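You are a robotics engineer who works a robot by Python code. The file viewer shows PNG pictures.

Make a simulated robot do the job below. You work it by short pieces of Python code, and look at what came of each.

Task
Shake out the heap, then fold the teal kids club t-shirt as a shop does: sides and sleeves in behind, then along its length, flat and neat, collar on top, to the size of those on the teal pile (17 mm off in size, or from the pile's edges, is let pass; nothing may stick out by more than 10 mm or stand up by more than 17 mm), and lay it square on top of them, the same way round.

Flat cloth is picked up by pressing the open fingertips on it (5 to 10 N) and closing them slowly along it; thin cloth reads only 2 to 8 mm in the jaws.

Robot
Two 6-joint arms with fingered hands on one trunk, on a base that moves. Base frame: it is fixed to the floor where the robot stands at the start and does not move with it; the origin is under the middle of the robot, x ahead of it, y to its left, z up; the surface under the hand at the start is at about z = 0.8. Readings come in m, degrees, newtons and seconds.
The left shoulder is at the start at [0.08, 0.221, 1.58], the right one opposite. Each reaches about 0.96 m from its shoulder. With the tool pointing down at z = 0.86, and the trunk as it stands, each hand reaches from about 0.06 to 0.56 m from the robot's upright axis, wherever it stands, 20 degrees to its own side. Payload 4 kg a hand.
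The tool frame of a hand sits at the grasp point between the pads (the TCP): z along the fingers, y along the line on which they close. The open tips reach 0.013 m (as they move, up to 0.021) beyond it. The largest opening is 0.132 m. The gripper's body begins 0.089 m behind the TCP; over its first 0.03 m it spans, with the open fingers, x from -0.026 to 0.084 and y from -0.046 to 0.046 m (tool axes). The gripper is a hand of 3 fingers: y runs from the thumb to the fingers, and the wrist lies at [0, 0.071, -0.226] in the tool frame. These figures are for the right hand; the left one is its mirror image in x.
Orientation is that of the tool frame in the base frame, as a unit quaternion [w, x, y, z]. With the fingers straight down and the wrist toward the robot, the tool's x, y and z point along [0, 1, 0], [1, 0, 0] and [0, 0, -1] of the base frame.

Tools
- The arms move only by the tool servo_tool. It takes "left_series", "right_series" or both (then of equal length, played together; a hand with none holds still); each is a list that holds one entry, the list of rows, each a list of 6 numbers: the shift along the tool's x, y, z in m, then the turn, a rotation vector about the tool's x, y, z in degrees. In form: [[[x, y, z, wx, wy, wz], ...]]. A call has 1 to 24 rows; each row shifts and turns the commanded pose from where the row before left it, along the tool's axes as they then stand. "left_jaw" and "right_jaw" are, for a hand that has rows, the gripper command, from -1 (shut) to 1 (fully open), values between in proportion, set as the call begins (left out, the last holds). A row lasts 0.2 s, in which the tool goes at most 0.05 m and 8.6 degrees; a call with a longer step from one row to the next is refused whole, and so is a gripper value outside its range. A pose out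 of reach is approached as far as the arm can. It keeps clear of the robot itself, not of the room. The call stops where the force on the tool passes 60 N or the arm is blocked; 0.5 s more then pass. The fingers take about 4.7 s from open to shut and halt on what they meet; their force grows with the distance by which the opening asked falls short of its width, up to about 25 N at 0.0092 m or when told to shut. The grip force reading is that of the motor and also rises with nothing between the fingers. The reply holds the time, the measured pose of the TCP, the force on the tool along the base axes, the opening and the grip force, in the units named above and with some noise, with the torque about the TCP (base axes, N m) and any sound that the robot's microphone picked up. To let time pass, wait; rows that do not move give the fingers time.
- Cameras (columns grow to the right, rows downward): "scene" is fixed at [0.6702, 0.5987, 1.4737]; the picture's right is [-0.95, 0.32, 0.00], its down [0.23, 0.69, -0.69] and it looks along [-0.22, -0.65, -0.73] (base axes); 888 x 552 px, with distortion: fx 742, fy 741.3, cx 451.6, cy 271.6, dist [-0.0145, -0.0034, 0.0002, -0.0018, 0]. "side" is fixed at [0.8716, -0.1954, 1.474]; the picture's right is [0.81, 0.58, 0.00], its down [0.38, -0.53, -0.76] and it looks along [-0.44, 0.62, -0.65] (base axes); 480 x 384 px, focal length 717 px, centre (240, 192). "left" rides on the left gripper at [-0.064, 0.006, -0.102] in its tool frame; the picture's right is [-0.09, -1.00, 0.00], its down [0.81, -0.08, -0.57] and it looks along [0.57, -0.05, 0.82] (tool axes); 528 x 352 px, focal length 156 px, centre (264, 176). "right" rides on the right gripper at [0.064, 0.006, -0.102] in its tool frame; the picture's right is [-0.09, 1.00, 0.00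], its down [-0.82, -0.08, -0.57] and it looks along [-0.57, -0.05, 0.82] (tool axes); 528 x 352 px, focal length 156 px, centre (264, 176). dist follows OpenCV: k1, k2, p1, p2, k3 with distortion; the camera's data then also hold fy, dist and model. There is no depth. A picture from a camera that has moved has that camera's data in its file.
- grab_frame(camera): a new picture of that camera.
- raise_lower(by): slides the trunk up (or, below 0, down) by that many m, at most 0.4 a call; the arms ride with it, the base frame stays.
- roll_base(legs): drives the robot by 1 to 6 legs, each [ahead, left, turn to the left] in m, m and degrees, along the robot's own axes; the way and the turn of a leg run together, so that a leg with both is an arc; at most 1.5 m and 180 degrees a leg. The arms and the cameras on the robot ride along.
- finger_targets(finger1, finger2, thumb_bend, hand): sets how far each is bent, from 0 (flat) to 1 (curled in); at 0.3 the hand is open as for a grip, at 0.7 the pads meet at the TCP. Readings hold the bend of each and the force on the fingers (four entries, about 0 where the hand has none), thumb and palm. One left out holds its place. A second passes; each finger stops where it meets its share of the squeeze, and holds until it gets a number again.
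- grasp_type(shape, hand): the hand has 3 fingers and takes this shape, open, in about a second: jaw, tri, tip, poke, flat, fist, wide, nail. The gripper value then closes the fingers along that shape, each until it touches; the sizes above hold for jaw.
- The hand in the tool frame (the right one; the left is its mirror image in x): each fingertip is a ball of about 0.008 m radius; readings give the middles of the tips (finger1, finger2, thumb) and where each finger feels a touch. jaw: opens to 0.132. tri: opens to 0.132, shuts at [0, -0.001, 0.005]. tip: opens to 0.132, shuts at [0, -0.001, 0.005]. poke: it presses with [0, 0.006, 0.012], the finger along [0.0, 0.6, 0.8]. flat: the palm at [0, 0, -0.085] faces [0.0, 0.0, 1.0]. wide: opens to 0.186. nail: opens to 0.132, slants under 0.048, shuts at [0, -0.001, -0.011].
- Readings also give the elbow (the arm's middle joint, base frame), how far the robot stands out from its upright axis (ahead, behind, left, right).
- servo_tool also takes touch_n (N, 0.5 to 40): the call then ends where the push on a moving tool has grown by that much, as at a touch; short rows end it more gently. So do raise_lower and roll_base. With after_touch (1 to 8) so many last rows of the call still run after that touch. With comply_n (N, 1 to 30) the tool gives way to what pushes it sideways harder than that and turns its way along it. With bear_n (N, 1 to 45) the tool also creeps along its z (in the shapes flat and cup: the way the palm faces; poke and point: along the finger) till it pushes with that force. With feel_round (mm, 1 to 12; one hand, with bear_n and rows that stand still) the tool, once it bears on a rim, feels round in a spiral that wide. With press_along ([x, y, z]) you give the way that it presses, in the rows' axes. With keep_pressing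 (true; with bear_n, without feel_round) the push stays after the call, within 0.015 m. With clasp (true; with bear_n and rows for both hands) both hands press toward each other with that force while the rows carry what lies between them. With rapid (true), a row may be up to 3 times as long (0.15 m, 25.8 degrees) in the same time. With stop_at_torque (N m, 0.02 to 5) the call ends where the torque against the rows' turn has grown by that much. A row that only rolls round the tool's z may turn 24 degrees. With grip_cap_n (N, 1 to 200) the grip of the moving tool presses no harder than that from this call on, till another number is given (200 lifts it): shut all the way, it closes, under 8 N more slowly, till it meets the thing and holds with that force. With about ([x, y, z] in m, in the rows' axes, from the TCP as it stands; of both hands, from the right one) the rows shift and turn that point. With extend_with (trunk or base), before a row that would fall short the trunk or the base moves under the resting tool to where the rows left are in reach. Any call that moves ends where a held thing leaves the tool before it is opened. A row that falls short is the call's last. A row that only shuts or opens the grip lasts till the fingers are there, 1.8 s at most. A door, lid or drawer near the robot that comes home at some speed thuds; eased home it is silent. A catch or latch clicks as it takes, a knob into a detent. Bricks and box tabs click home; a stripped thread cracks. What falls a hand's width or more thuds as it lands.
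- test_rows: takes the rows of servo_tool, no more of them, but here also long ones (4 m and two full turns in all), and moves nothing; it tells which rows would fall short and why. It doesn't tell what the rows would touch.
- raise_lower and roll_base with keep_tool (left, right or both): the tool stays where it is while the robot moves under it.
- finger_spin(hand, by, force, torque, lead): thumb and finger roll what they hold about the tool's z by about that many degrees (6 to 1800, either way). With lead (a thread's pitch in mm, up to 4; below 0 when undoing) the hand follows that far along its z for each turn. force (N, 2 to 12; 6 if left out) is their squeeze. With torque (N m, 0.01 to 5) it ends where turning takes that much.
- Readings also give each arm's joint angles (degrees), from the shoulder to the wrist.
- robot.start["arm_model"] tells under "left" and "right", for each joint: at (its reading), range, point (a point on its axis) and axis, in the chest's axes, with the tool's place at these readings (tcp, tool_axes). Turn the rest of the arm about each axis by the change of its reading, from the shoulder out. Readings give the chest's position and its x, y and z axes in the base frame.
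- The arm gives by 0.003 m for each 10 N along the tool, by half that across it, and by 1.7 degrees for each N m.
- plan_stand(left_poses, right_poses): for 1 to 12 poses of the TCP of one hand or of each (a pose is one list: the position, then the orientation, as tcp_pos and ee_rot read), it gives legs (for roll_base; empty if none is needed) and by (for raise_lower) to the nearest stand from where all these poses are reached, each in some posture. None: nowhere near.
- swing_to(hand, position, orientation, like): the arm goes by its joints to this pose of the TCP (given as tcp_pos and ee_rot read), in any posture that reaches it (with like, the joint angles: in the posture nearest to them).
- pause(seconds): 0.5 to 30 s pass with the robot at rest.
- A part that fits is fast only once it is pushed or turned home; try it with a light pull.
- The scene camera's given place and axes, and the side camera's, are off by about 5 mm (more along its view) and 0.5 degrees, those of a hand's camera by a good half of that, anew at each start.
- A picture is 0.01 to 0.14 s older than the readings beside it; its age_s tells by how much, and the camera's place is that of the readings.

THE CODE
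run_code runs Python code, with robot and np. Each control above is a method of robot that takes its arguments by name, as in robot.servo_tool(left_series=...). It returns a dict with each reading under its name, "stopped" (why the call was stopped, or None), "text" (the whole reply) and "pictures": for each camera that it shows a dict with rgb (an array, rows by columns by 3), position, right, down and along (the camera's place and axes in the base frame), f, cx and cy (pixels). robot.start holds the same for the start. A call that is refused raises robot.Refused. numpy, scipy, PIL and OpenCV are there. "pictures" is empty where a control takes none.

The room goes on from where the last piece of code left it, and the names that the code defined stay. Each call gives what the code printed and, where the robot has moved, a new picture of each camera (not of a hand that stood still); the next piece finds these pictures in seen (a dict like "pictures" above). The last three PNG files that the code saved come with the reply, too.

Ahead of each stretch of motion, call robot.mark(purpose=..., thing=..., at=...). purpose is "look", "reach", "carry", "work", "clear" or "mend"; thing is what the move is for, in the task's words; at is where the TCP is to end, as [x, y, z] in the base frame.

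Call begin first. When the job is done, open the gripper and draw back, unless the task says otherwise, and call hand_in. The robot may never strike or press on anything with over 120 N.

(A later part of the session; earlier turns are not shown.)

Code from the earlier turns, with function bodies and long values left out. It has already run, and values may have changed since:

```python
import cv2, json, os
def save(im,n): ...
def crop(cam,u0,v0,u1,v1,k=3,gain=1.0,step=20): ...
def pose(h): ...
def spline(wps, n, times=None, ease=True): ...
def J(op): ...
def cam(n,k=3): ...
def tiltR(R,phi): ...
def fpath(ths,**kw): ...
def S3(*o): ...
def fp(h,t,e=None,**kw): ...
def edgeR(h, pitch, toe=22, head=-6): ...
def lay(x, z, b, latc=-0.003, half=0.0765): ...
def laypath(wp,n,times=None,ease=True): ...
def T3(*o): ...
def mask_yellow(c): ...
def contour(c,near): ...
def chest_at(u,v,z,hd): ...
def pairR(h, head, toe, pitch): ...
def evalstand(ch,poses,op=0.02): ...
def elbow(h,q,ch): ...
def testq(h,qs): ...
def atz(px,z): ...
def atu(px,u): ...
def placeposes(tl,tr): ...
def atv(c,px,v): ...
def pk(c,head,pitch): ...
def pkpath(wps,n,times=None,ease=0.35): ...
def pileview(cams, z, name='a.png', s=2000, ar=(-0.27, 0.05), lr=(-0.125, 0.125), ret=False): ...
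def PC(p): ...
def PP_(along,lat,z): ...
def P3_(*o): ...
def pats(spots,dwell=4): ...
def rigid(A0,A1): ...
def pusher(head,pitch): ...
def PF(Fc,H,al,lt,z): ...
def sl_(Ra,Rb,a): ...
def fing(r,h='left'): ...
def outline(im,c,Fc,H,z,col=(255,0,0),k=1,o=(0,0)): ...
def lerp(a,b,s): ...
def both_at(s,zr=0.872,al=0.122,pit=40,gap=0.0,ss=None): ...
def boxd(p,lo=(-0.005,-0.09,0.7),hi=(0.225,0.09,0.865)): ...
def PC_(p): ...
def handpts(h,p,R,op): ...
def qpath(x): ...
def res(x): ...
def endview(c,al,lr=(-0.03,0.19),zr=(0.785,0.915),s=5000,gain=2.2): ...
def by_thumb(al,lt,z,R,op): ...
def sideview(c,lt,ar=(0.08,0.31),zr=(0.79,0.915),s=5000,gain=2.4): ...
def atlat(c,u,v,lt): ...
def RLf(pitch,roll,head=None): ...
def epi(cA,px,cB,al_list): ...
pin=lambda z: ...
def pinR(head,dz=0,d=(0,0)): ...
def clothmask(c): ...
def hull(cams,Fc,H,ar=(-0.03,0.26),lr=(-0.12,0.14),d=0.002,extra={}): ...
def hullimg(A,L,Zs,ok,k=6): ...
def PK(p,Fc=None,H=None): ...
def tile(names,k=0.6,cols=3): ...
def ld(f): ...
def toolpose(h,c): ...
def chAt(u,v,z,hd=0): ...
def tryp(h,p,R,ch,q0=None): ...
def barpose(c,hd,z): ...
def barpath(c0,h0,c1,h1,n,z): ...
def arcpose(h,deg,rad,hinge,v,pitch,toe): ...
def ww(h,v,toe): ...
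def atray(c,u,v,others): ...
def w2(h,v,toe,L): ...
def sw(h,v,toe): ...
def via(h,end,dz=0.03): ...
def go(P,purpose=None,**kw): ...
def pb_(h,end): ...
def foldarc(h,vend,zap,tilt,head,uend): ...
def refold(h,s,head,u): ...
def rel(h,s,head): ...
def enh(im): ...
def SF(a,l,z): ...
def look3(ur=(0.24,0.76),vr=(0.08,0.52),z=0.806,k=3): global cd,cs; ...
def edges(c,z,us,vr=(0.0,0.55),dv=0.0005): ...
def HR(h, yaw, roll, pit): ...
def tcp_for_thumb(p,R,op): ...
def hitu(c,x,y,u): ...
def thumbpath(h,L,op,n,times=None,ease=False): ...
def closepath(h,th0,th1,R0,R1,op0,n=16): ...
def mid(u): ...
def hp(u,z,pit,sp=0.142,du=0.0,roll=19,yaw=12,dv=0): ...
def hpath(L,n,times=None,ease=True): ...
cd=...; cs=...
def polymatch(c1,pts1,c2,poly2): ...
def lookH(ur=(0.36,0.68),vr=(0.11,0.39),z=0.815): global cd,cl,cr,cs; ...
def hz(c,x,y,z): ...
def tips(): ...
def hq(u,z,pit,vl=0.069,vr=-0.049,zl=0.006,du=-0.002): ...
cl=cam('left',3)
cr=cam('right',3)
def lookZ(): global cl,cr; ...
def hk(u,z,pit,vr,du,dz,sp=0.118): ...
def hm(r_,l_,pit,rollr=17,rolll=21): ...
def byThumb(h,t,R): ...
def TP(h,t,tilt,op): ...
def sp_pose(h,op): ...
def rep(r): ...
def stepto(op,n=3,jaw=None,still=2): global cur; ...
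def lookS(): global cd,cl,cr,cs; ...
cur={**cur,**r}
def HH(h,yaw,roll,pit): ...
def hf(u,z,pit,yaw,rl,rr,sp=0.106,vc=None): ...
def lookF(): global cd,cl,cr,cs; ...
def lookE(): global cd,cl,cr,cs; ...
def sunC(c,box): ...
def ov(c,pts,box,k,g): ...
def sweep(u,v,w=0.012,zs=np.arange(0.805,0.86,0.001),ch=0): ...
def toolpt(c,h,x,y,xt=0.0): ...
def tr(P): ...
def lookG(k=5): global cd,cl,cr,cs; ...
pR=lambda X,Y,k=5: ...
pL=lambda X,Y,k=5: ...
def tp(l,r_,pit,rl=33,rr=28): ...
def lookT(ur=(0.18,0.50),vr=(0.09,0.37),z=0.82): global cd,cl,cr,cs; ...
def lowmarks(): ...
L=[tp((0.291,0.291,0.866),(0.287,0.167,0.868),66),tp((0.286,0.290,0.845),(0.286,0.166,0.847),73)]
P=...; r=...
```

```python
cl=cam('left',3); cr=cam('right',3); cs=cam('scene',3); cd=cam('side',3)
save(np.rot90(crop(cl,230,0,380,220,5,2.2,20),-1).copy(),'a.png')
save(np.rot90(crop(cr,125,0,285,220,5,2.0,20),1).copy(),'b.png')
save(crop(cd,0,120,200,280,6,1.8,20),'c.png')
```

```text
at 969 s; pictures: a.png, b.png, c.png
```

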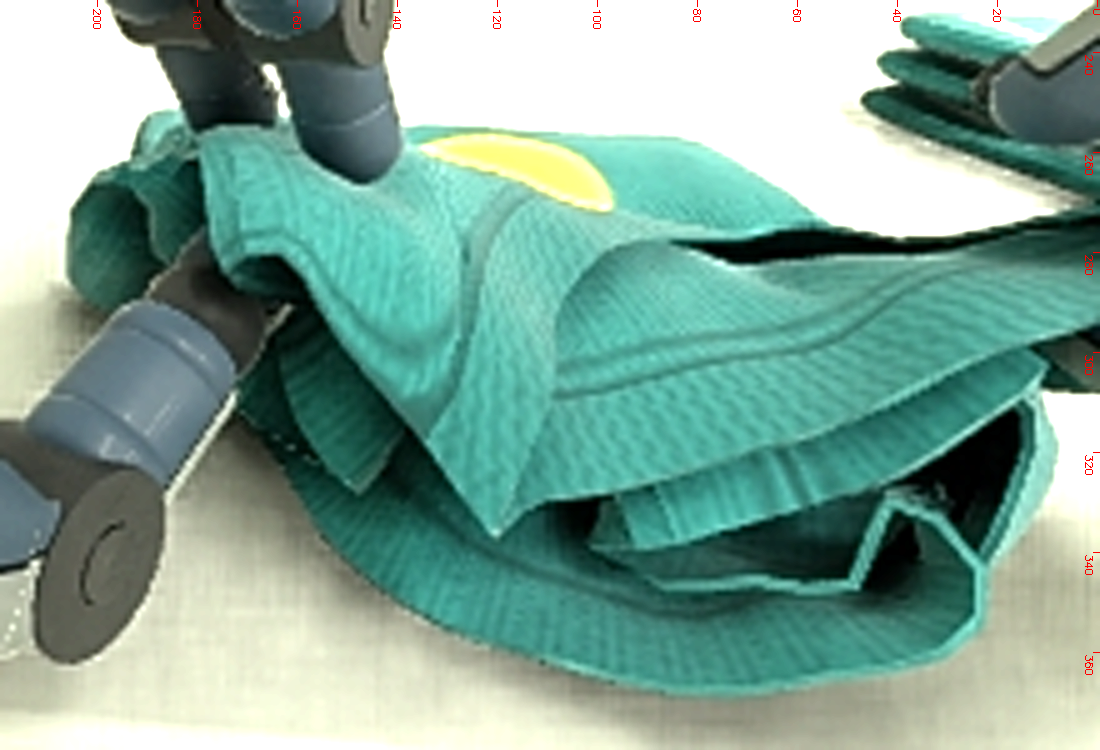

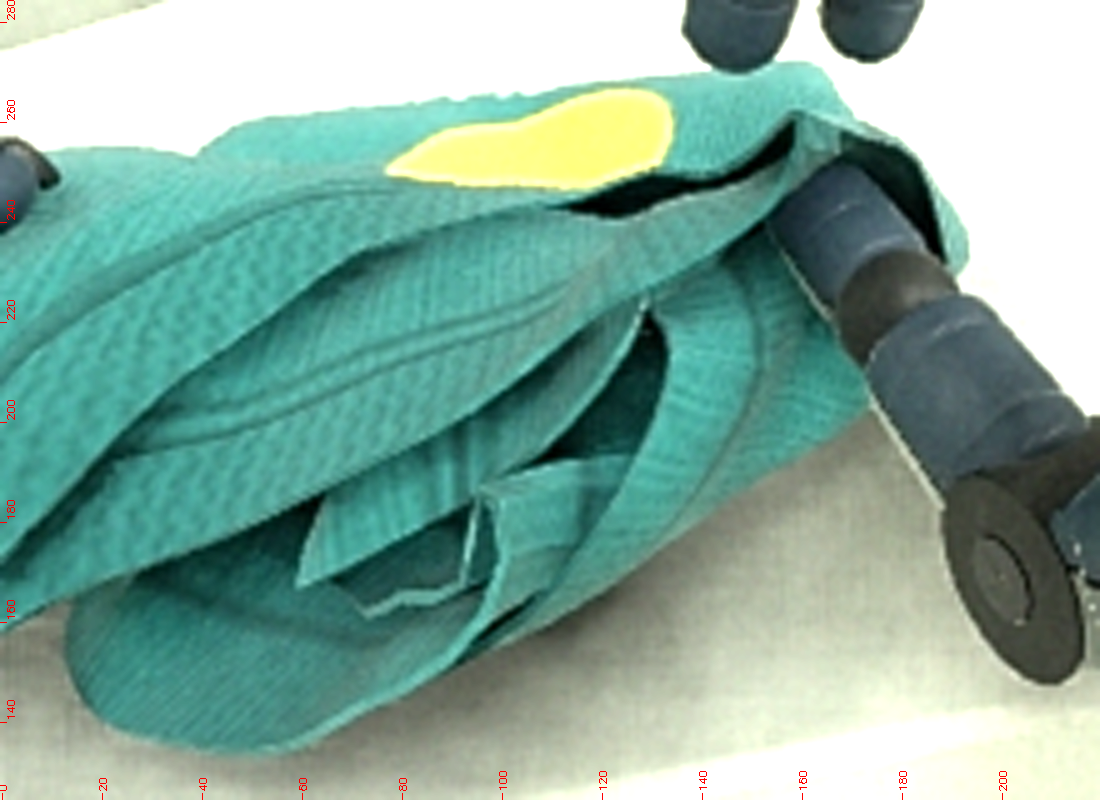

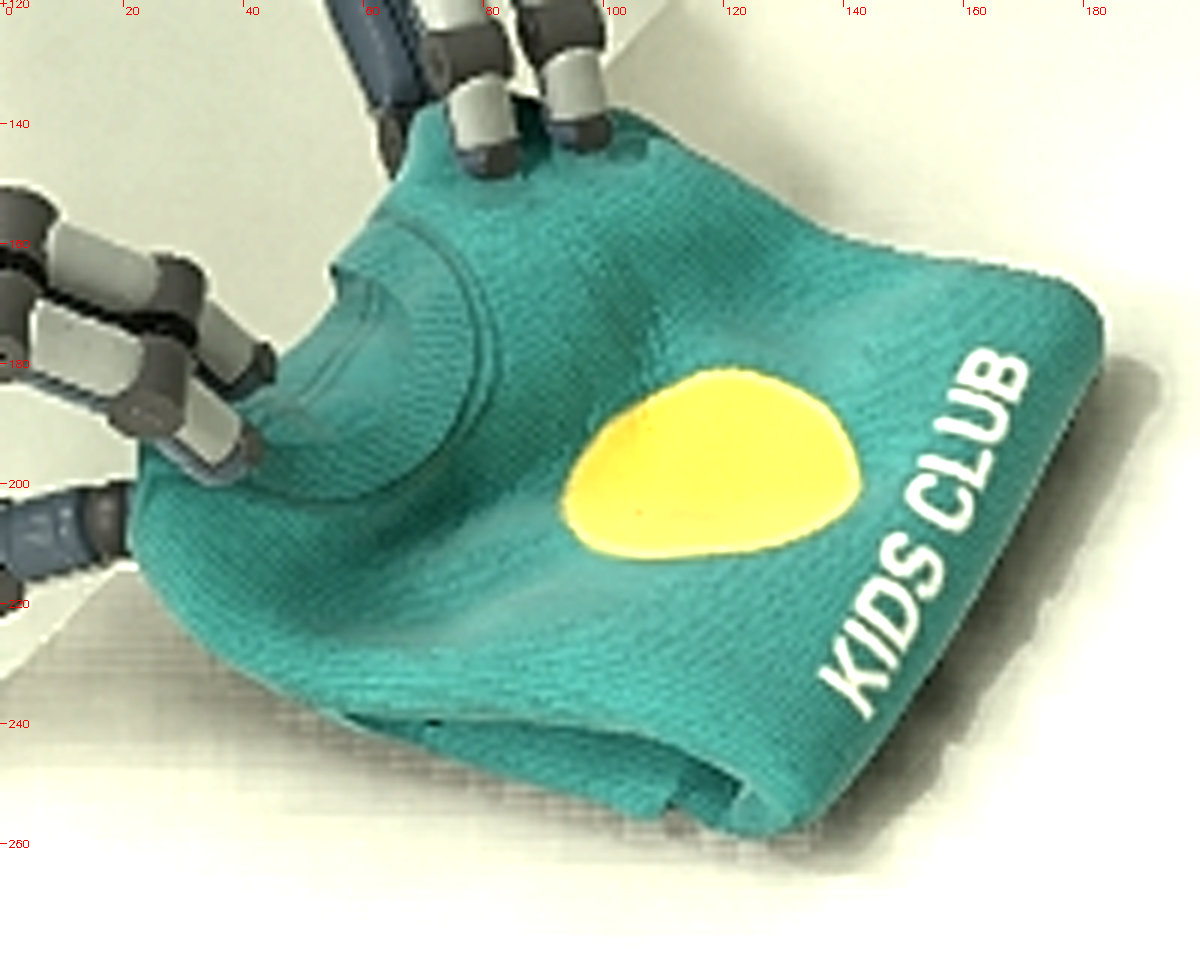

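```python
pL2=lambda X,Y:(230+Y/5,(1099-X)/5); pR2=lambda X,Y:(125+(799-Y)/5,X/5)
for nm,a,b in [('roll top',(1042,385),(640,305)),('flap corner',(632,545),(300,583)),('pleat top',(890,495),(482,490)),('left neck tip',(497,535),(0,560)),('pleat foot',(855,590),(462,590))]:
    print(nm,T3((cl,*pL2(*a)),(cr,*pR2(*b))))
for X,Y in [(750,692),(900,675),(400,600)]: print('L',hz(cl,*pL2(X,Y),0.801).round(3))
for X,Y in [(250,752),(450,665),(650,560),(860,415)]: print('R',hz(cr,*pR2(X,Y),0.801).round(3))
tips()
```

```text
roll top (array([0.2674, 0.1904, 0.8454]), [5.7, 5.6])
flap corner (array([0.2628, 0.2379, 0.8149]), [2.2, 2.5])
pleat top (array([0.2588, 0.2107, 0.83  ]), [2.1, 2.1])
left neck tip (array([0.2539, 0.2617, 0.8284]), [9.6, 11.7])
pleat foot (array([0.2547, 0.2142, 0.8184]), [2.6, 2.7])
L [0.251 0.224 0.801]
L [0.256 0.201 0.801]
L [0.261 0.269 0.801]
R [0.253 0.243 0.801]
R [0.26  0.221 0.801]
R [0.272 0.196 0.801]
R [0.297 0.161 0.801]
left [[0.2856, 0.2791, 0.8647], [0.2998, 0.2989, 0.8629], [0.2861, 0.29, 0.8472]] [0.0, 0.1, 0.0, 0.0, 0.0, 0.0]
right [[0.2911, 0.1773, 0.8783], [0.302, 0.1562, 0.8752], [0.2866, 0.1662, 0.8469]] [0.0, 0.0, 0.1, 0.0, 0.0, 0.0]
at 969 s; pictures: none, as the robot has not moved
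```

```python
p,R=pose('right')
P={'right':spline([(p,R),(p+np.array([0.003,-0.005,0.017]),R)],5)}
r=go(P,'mend'); tips()
def lookG2():
    global cl,cr,cs,cd
    cl=cam('left',3); cr=cam('right',3); cs=cam('scene',3); cd=cam('side',3)
    save(np.rot90(crop(cl,230,0,390,220,5,2.2,20),-1).copy(),'a.png')
    save(np.rot90(crop(cr,125,0,285,220,5,2.0,20),1).copy(),'b.png')
    save(np.hstack([crop(cs,580,290,880,552,3,1.7,20),cv2.copyMakeBorder(crop(cd,0,110,200,280,3,1.6,20),0,786-510,0,0,0)]),'c.png')
lookG2()
```

```text
right 5 max step 0.0048 0.0
right maxerr 0.0000 at 2 qmin [-17. -13.  91.  17. -49. -16.] qmax [-16. -12.  94.  17. -46. -16.] maxdq 0.9 end [-16. -13.  94.  17. -49. -16.]
arm gap [0.078 0.    4.    4.   ]
t 970.7 stopped None
  left uvz [0.2869 0.292  0.8594] {'ft_force': [1.9, 0.3, -0.7], 'opening': 0.0, 'grasp_force': 13.6, 'joint angles': [0.0, -13.8, 0.0, 90.4, 31.4, -52.6, -42.5]}
  right uvz [0.2908 0.1585 0.8799] {'ft_force': [3.1, 0.4, -0.3], 'opening': 0.0134, 'grasp_force': 0.0, 'joint angles': [-16.3, -13.4, 0.0, 94.4, 17.4, -48.8, -16.6]}
  err right [-0.0002 -0.0003 -0.0006] 0.0
left [[0.2856, 0.2791, 0.8647], [0.2998, 0.2989, 0.8629], [0.2861, 0.29, 0.8472]] [0.1, 0.1, 0.0, 0.0, 0.0, 0.0]
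right [[0.294, 0.172, 0.8947], [0.3048, 0.1509, 0.8916], [0.2894, 0.1608, 0.8633]] [0.0, 0.0, 0.0, 0.0, 0.0, 0.1]
at 971 s; pictures: scene, right, side, a.png, b.png, c.png
```

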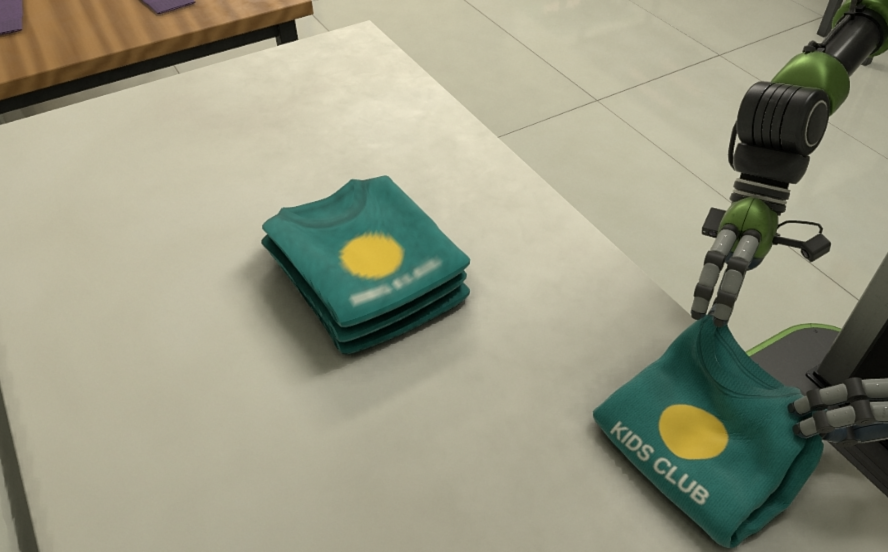

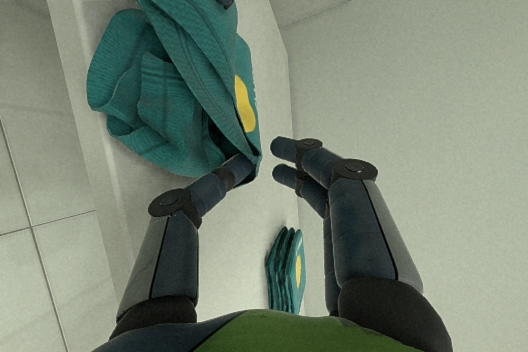

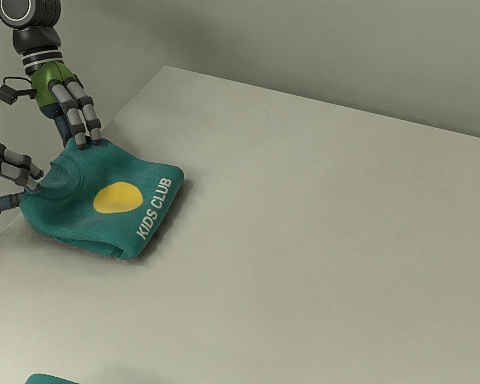

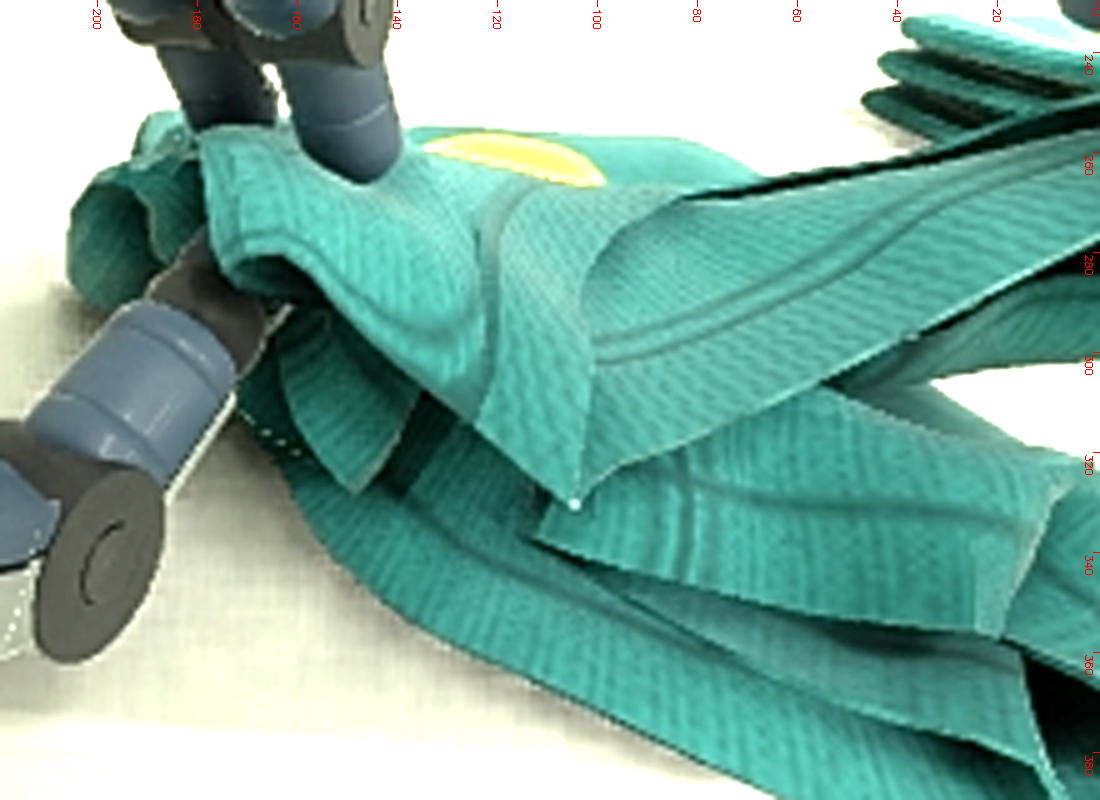

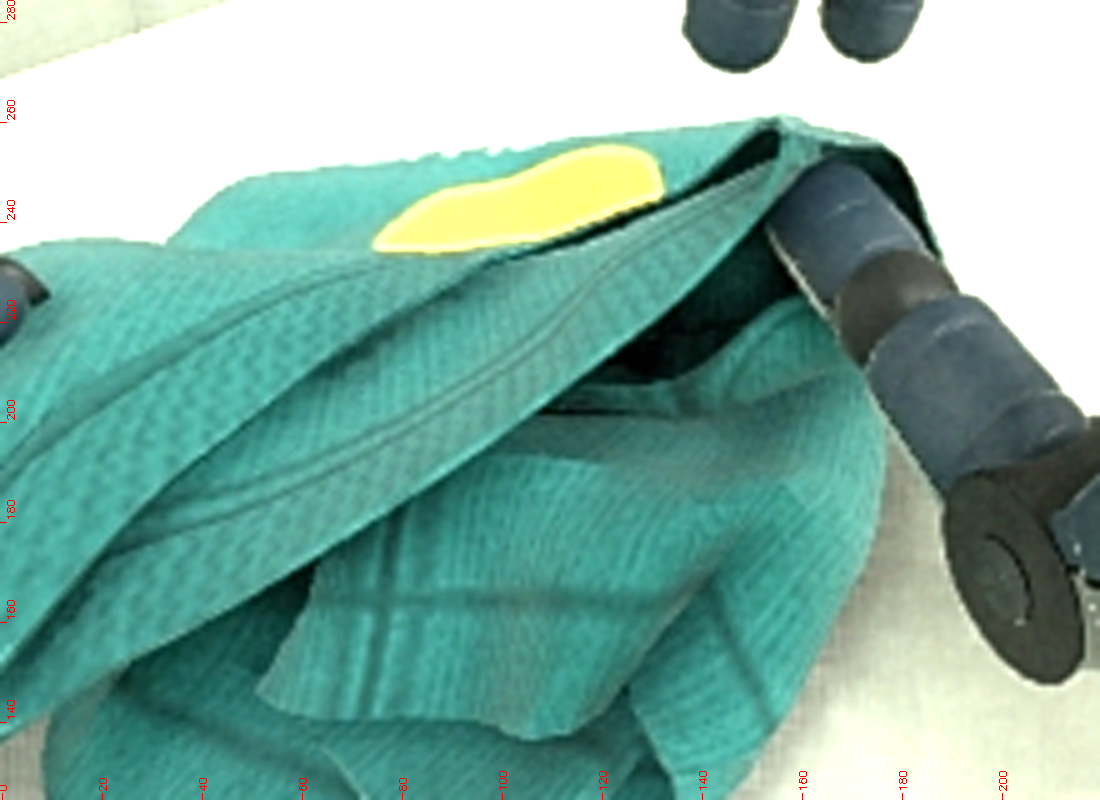

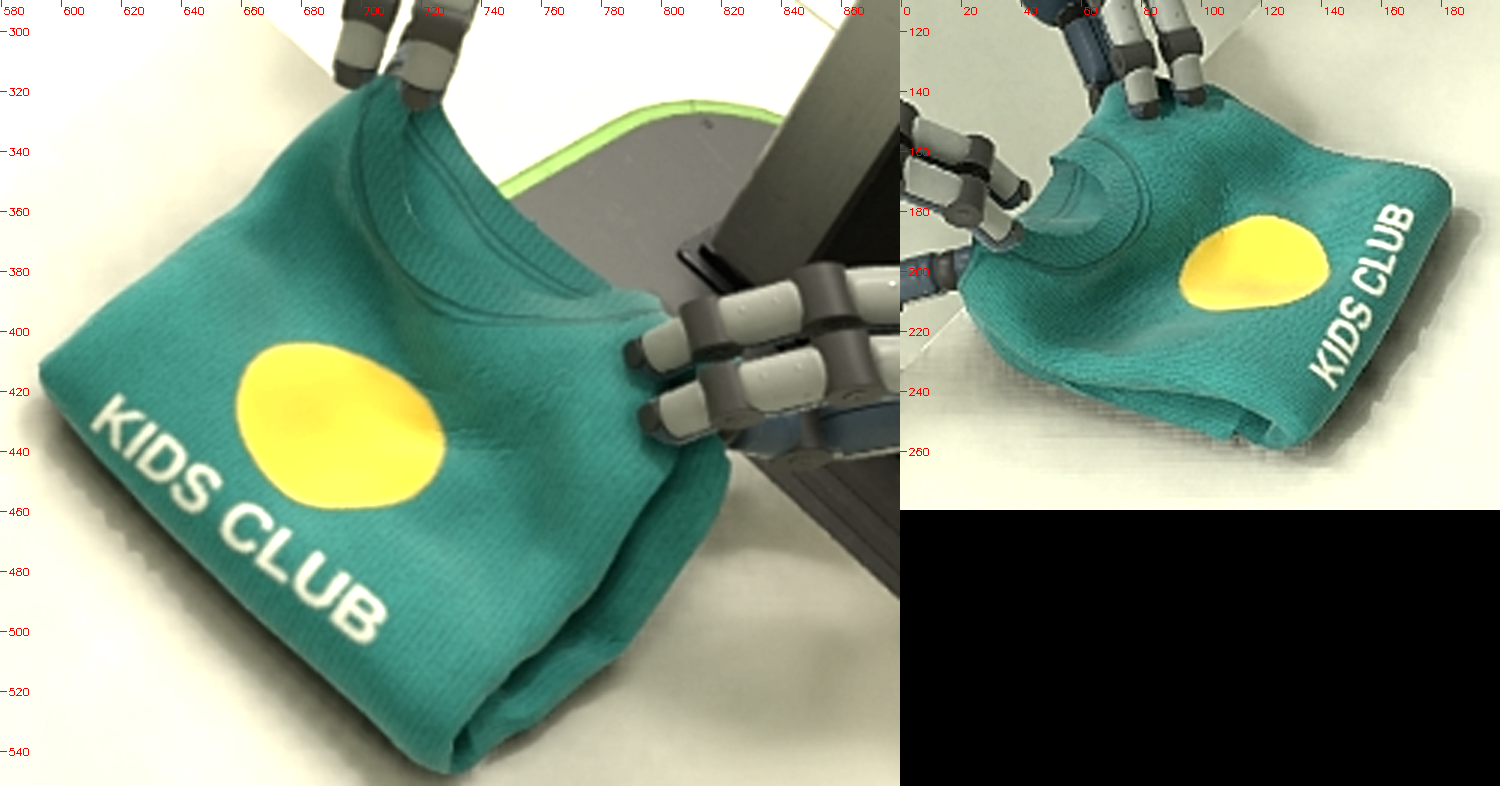

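```python
p,R=pose('right'); th=p+R@np.array(cur['right_fingertips'][2])
P={'right':closepath('right',th,th+np.array([0.002,0.002,-0.001]),R,R,0.0134,7)}
r=go(P,'mend',right_jaw=-1,grip_cap_n=14); tips()
lookG2()
```

```text
right 7 max step 0.0037 0.0
right maxerr 0.0000 at 3 qmin [-17. -13.  92.  17. -48. -17.] qmax [-16. -12.  93.  17. -47. -16.] maxdq 1.5 end [-17. -12.  92.  17. -47. -17.]
arm gap [0.081 3.    4.    4.   ]
t 972.4 stopped None
  left uvz [0.287  0.292  0.8594] {'ft_force': [2.0, 0.0, -0.7], 'opening': 0.0, 'grasp_force': 14.3, 'joint angles': [0.0, -13.8, 0.0, 90.4, 31.4, -52.6, -42.5]}
  right uvz [0.2902 0.1617 0.8701] {'ft_force': [2.6, 1.5, -0.1], 'opening': 0.0, 'grasp_force': 14.5, 'joint angles': [-16.9, -13.0, 0.0, 92.3, 17.4, -47.0, -16.4]}
  err right [0.0001 0.0008 0.0001] 0.0
left [[0.2857, 0.2792, 0.8647], [0.3, 0.299, 0.8629], [0.2862, 0.2901, 0.8472]] [0.0, 0.0, 0.1, 0.0, 0.1, 0.0]
right [[0.2925, 0.1759, 0.8754], [0.3017, 0.1544, 0.8713], [0.2931, 0.1648, 0.8619]] [0.1, 0.0, 0.0, 0.1, 0.0, 0.0]
at 973 s; pictures: scene, right, side, a.png, b.png, c.png
```

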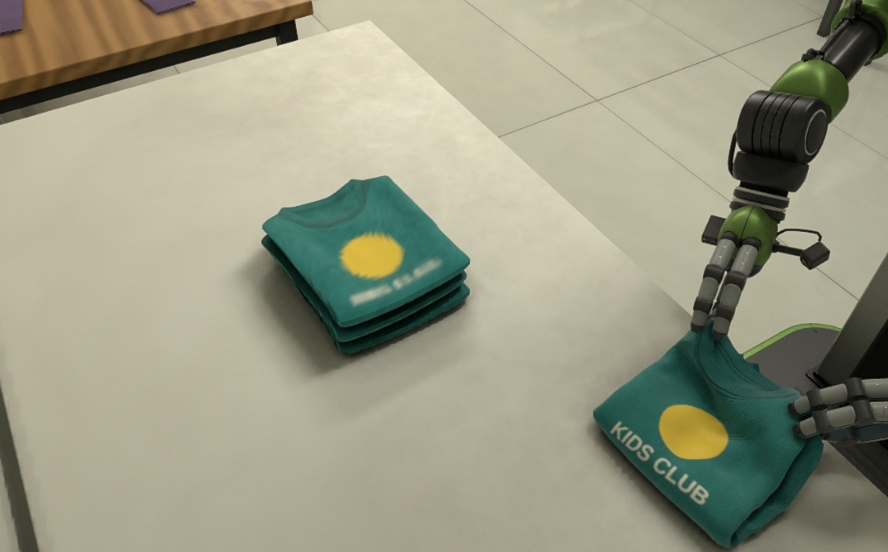

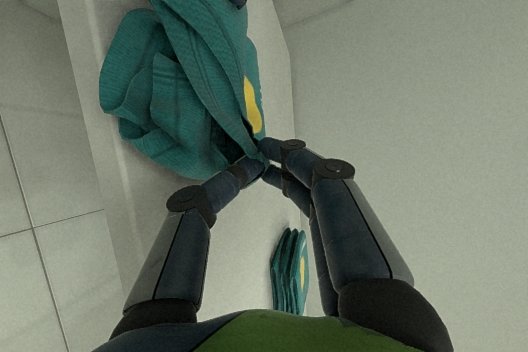

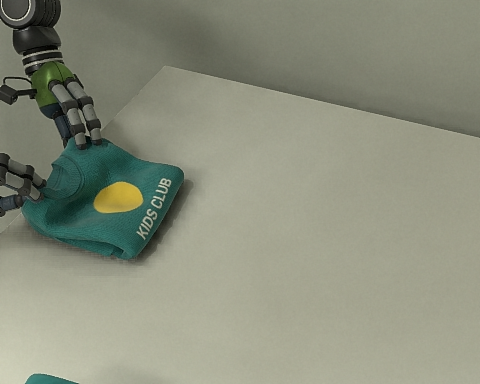

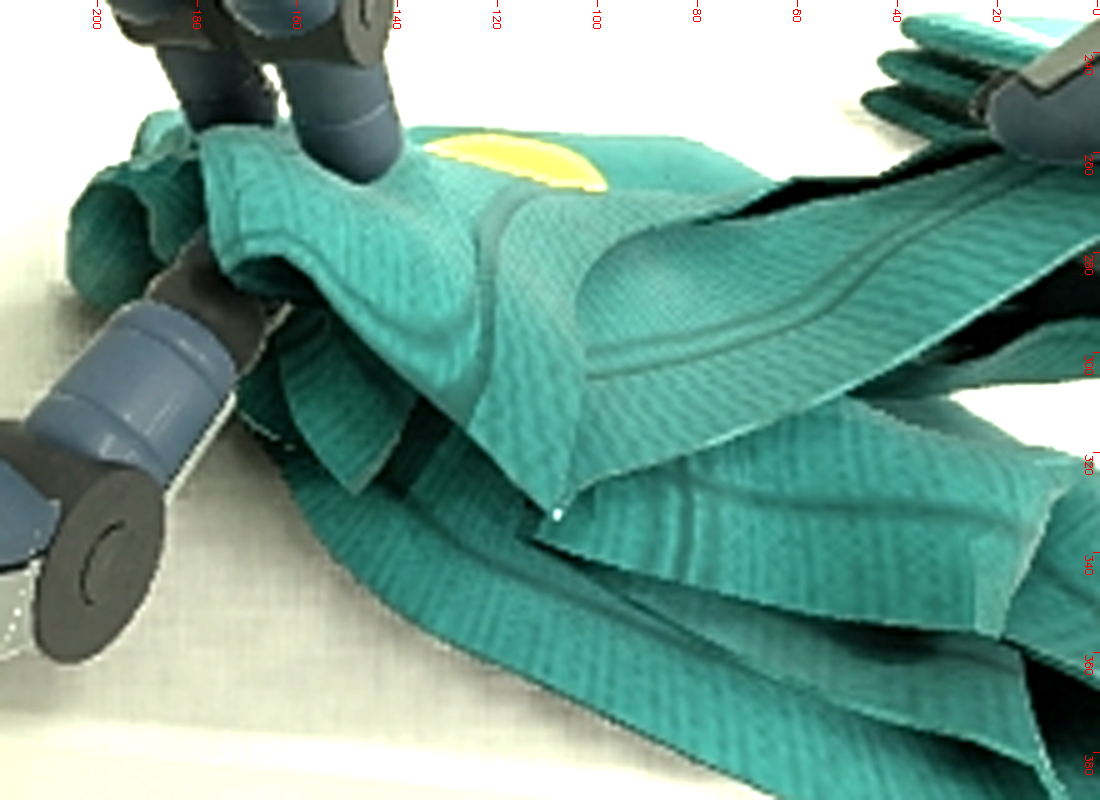

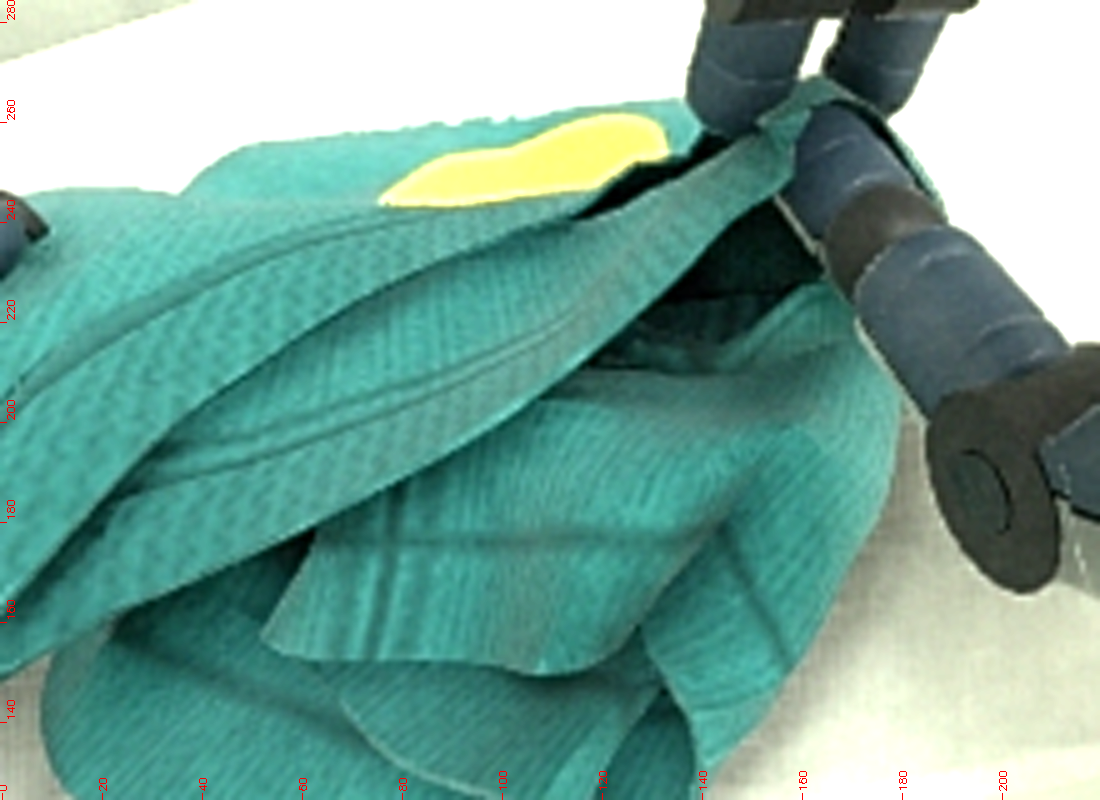

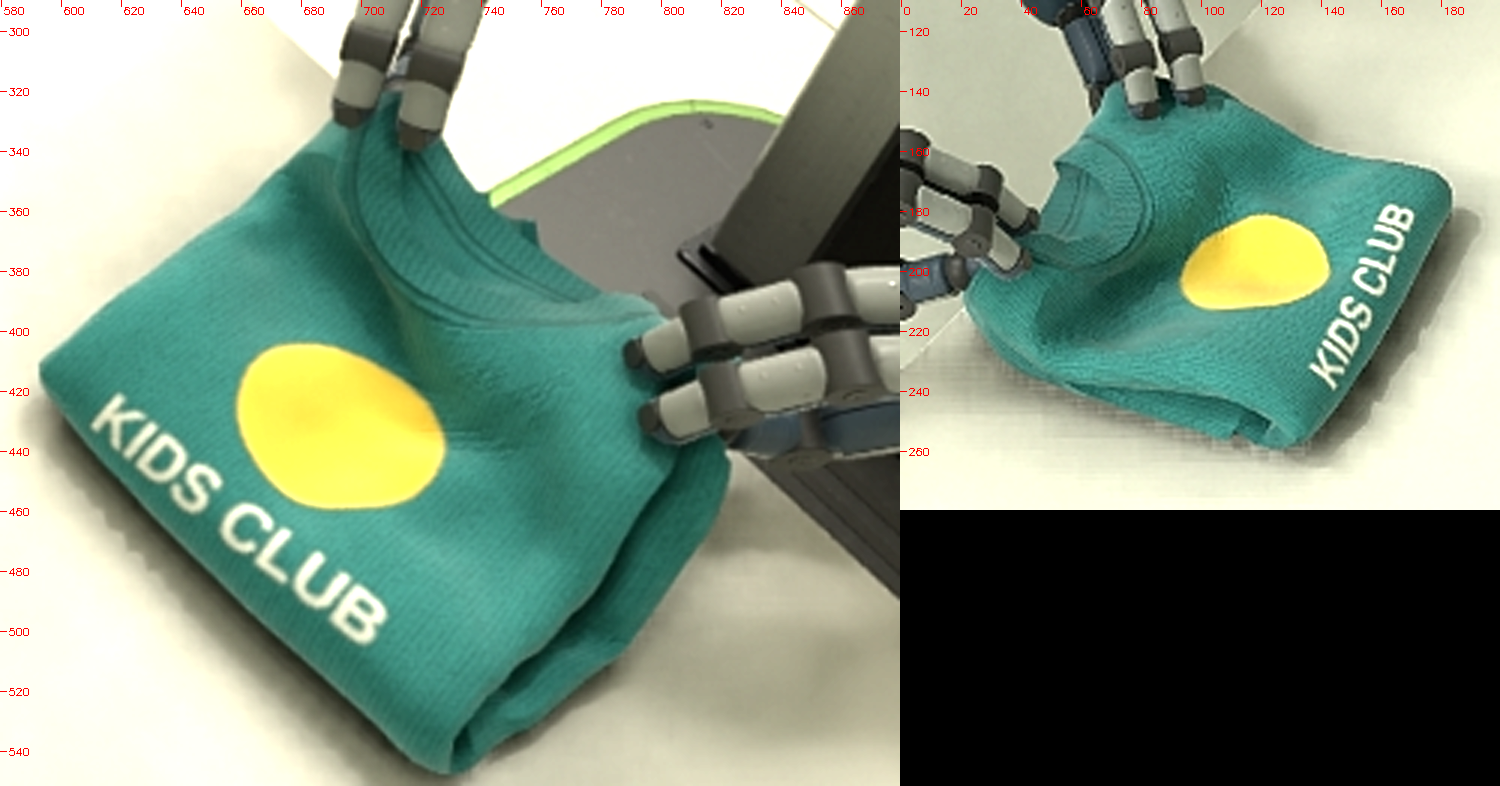

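```python
p,R=pose('left'); th=p+R@np.array(cur['left_fingertips'][2])
a=(tcp_for_thumb(th,R,0.018),R); b=(tcp_for_thumb(th+np.array([-0.003,0.0,0.018]),R,0.018),R)
P={'left':spline([(p,R),a],4,ease=False)+spline([a,b],6)}
r=go(P,'mend',left_jaw=J(0.018)); tips()
lookG2()
```

```text
left 10 max step 0.0039 0.0
left maxerr 0.0000 at 1 qmin [  0. -14.  90.  30. -56. -42.] qmax [  0. -13.  95.  31. -53. -40.] maxdq 0.9 end [  0. -14.  95.  30. -56. -40.]
arm gap [0.082 5.    4.    4.   ]
t 975.3 stopped None
  left uvz [0.2852 0.2919 0.8831] {'ft_force': [1.8, 0.1, -1.6], 'opening': 0.0173, 'grasp_force': 0.0, 'joint angles': [0.0, -15.2, 0.0, 95.7, 29.9, -55.9, -40.0]}
  right uvz [0.2902 0.1616 0.8701] {'ft_force': [2.7, 1.4, 0.1], 'opening': 0.0, 'grasp_force': 14.1, 'joint angles': [-16.9, -13.0, 0.0, 92.3, 17.4, -47.0, -16.4]}
  err left [ 0.     -0.0004 -0.0003] 0.1
left [[0.2882, 0.2789, 0.9005], [0.3004, 0.2994, 0.897], [0.2837, 0.2898, 0.8647]] [0.1, 0.0, 0.0, 0.0, 0.1, 0.0]
right [[0.2925, 0.1758, 0.8754], [0.3017, 0.1543, 0.8713], [0.2931, 0.1647, 0.8619]] [0.1, 0.1, 0.1, 0.1, 0.1, 0.0]
at 975 s; pictures: scene, left, side, a.png, b.png, c.png
```

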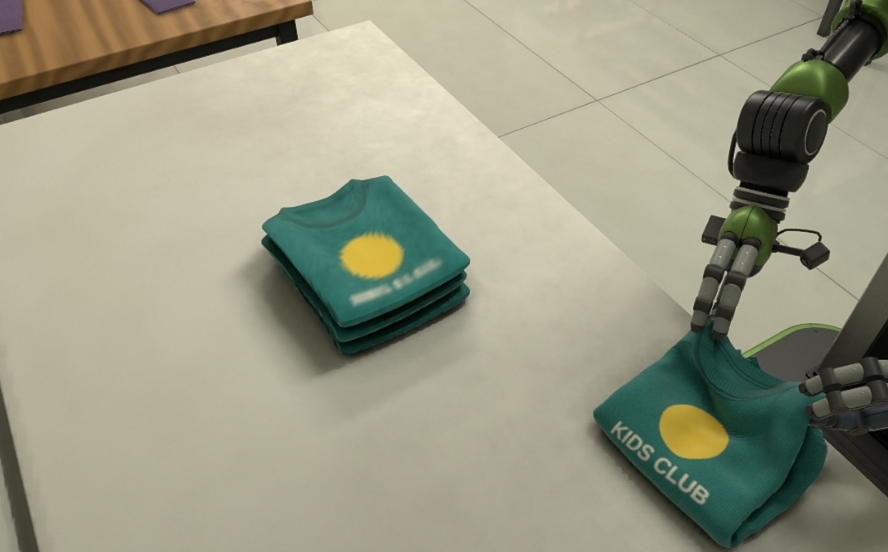

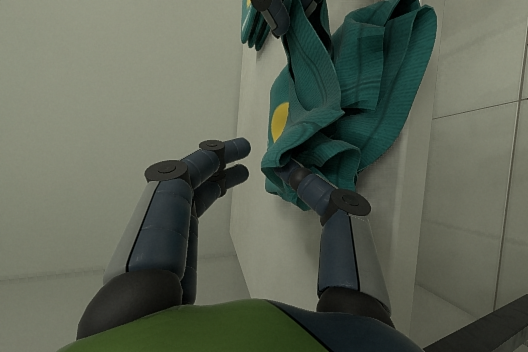

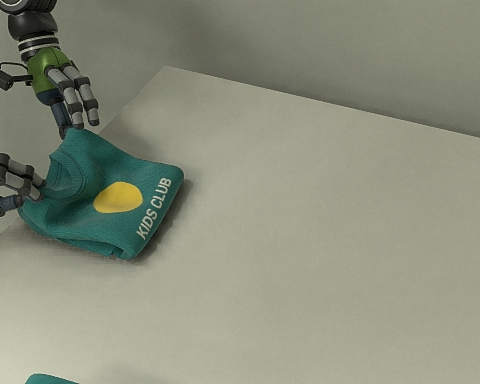

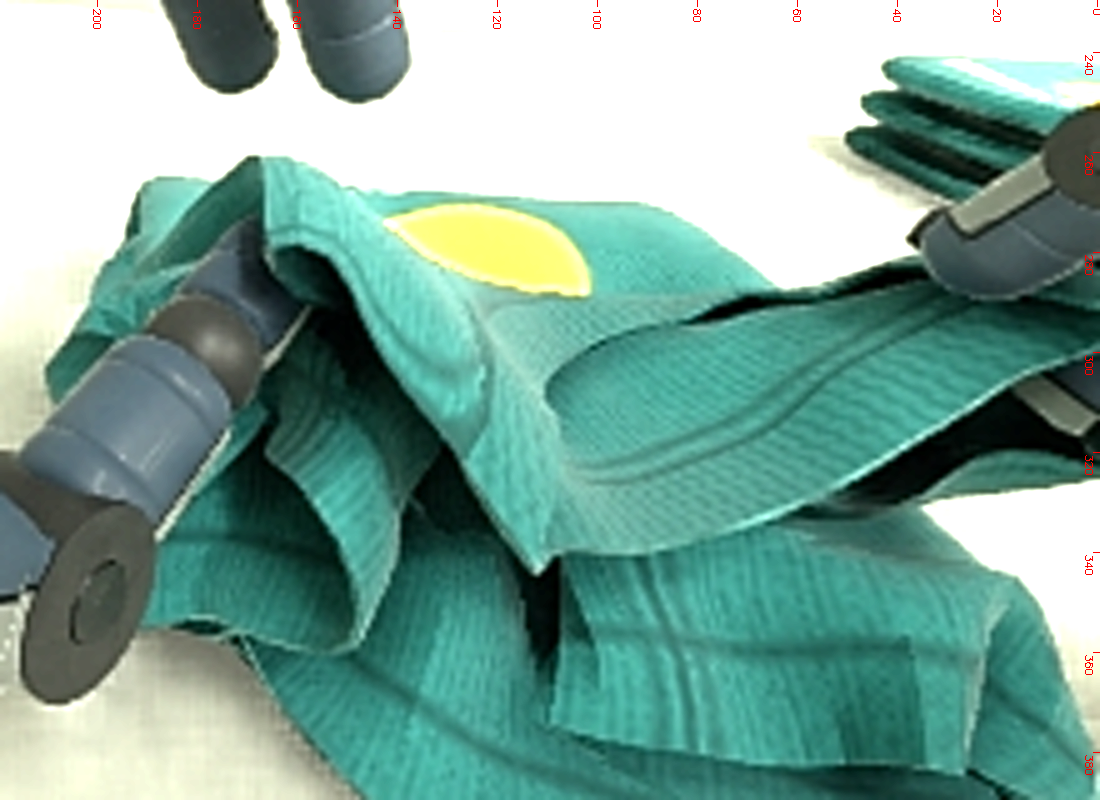

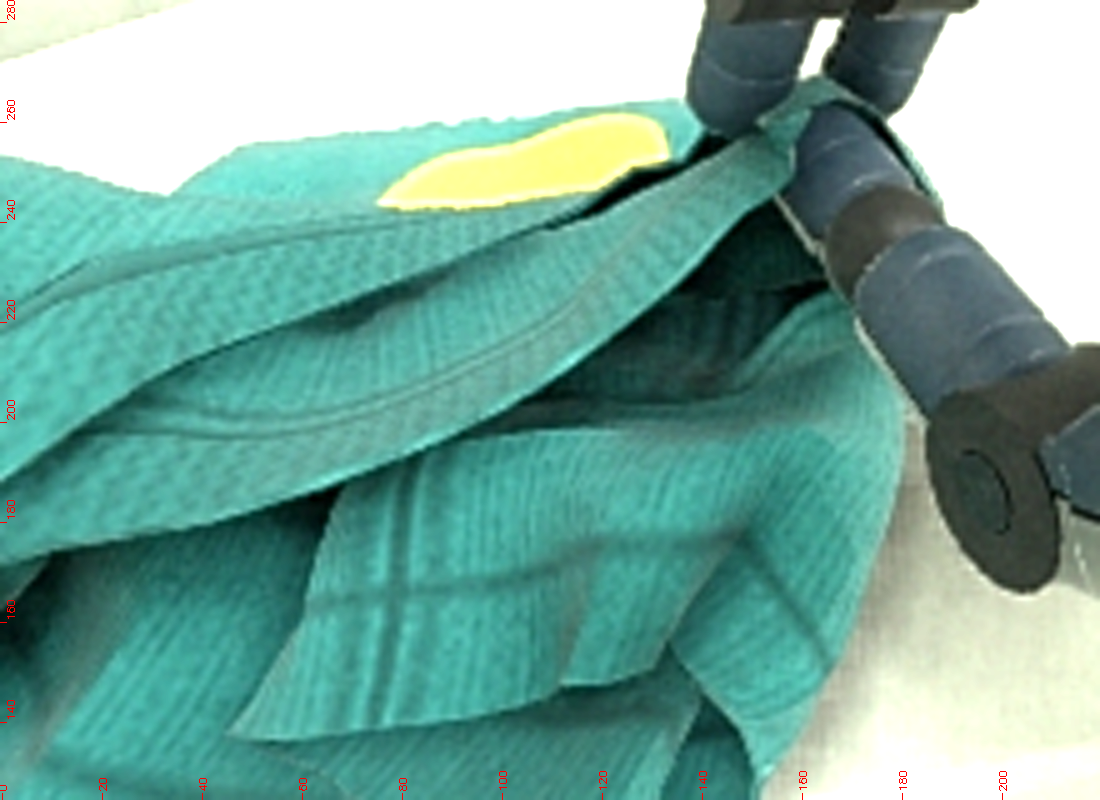

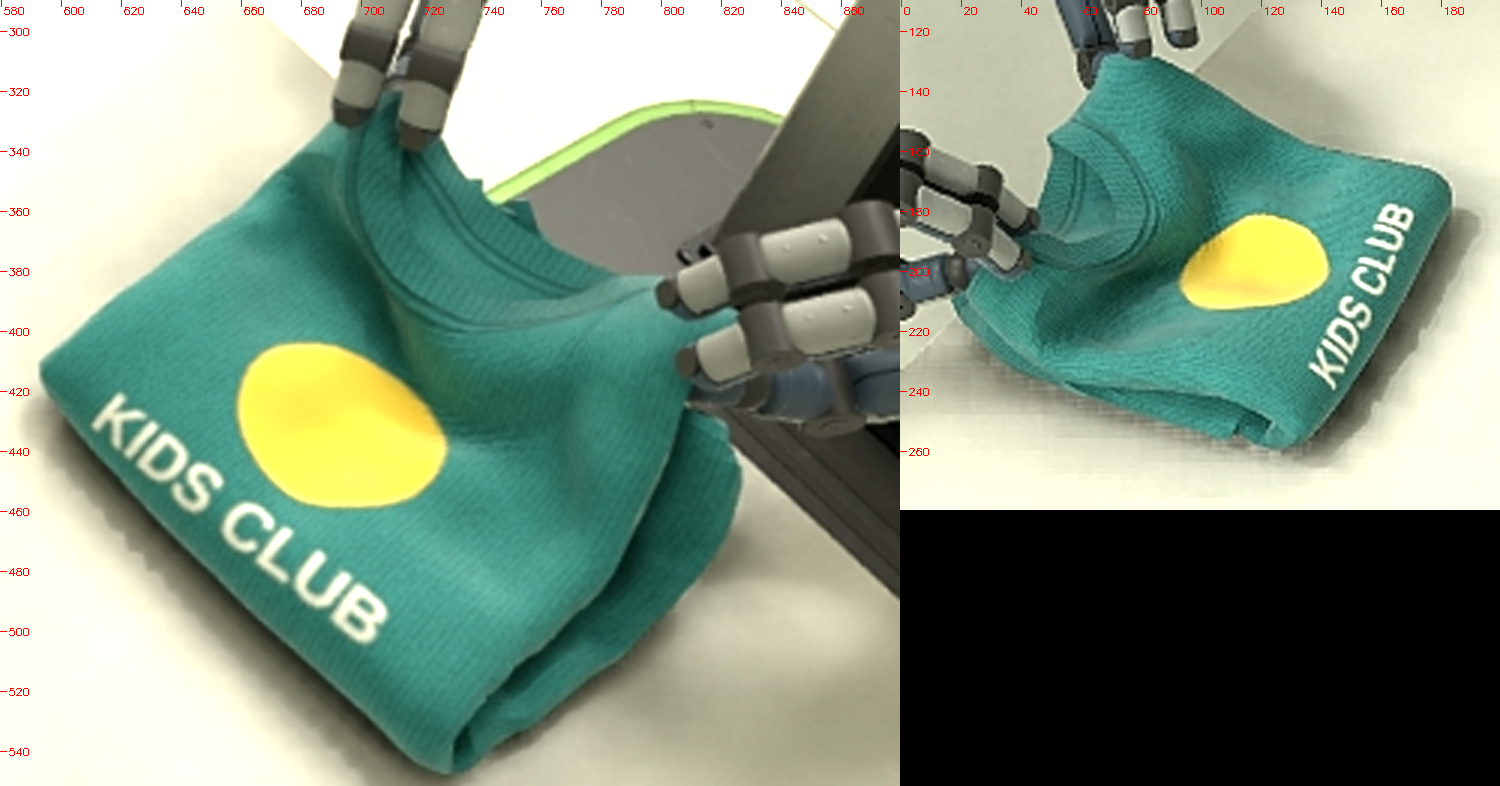

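```python
p,R=pose('left'); th=p+R@np.array(cur['left_fingertips'][2])
P={'left':closepath('left',th,th+np.array([0.0,-0.002,0.0]),R,R,0.0173,8)}
r=go(P,'mend',left_jaw=-1,grip_cap_n=14); tips()
lookT()
save(np.hstack([np.rot90(crop(cl,230,0,470,240,3,2.0,20),-1),np.rot90(crop(cr,60,0,300,240,3,1.8,20),1)]).copy(),'a.png')
```

```text
left 8 max step 0.0033 0.0
left maxerr 0.0000 at 4 qmin [ -0. -14.  93.  30. -55. -41.] qmax [  0. -14.  94.  30. -54. -40.] maxdq 1.4 end [ -0. -14.  93.  30. -54. -41.]
arm gap [0.079 4.    4.    4.   ]
t 976.9 stopped None
  left uvz [0.2825 0.2906 0.8723] {'ft_force': [1.5, 0.3, -0.8], 'opening': 0.0, 'grasp_force': 14.5, 'joint angles': [-0.3, -15.1, 0.0, 93.7, 30.5, -54.1, -40.9]}
  right uvz [0.2902 0.1616 0.8701] {'ft_force': [2.6, 1.3, -0.2], 'opening': 0.0, 'grasp_force': 14.2, 'joint angles': [-16.9, -13.0, 0.0, 92.3, 17.4, -47.0, -16.4]}
  err left [-0.      0.0006 -0.    ] 0.0
left [[0.2833, 0.2766, 0.8785], [0.2939, 0.2986, 0.8741], [0.2844, 0.2876, 0.8643]] [0.0, 0.0, 0.0, 0.0, 0.1, 0.1]
right [[0.2925, 0.1758, 0.8754], [0.3017, 0.1543, 0.8713], [0.2931, 0.1647, 0.8619]] [0.1, 0.0, 0.1, 0.2, 0.0, 0.0]
at 987 s; pictures: scene, left, side, b.png, c.png, a.png
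```

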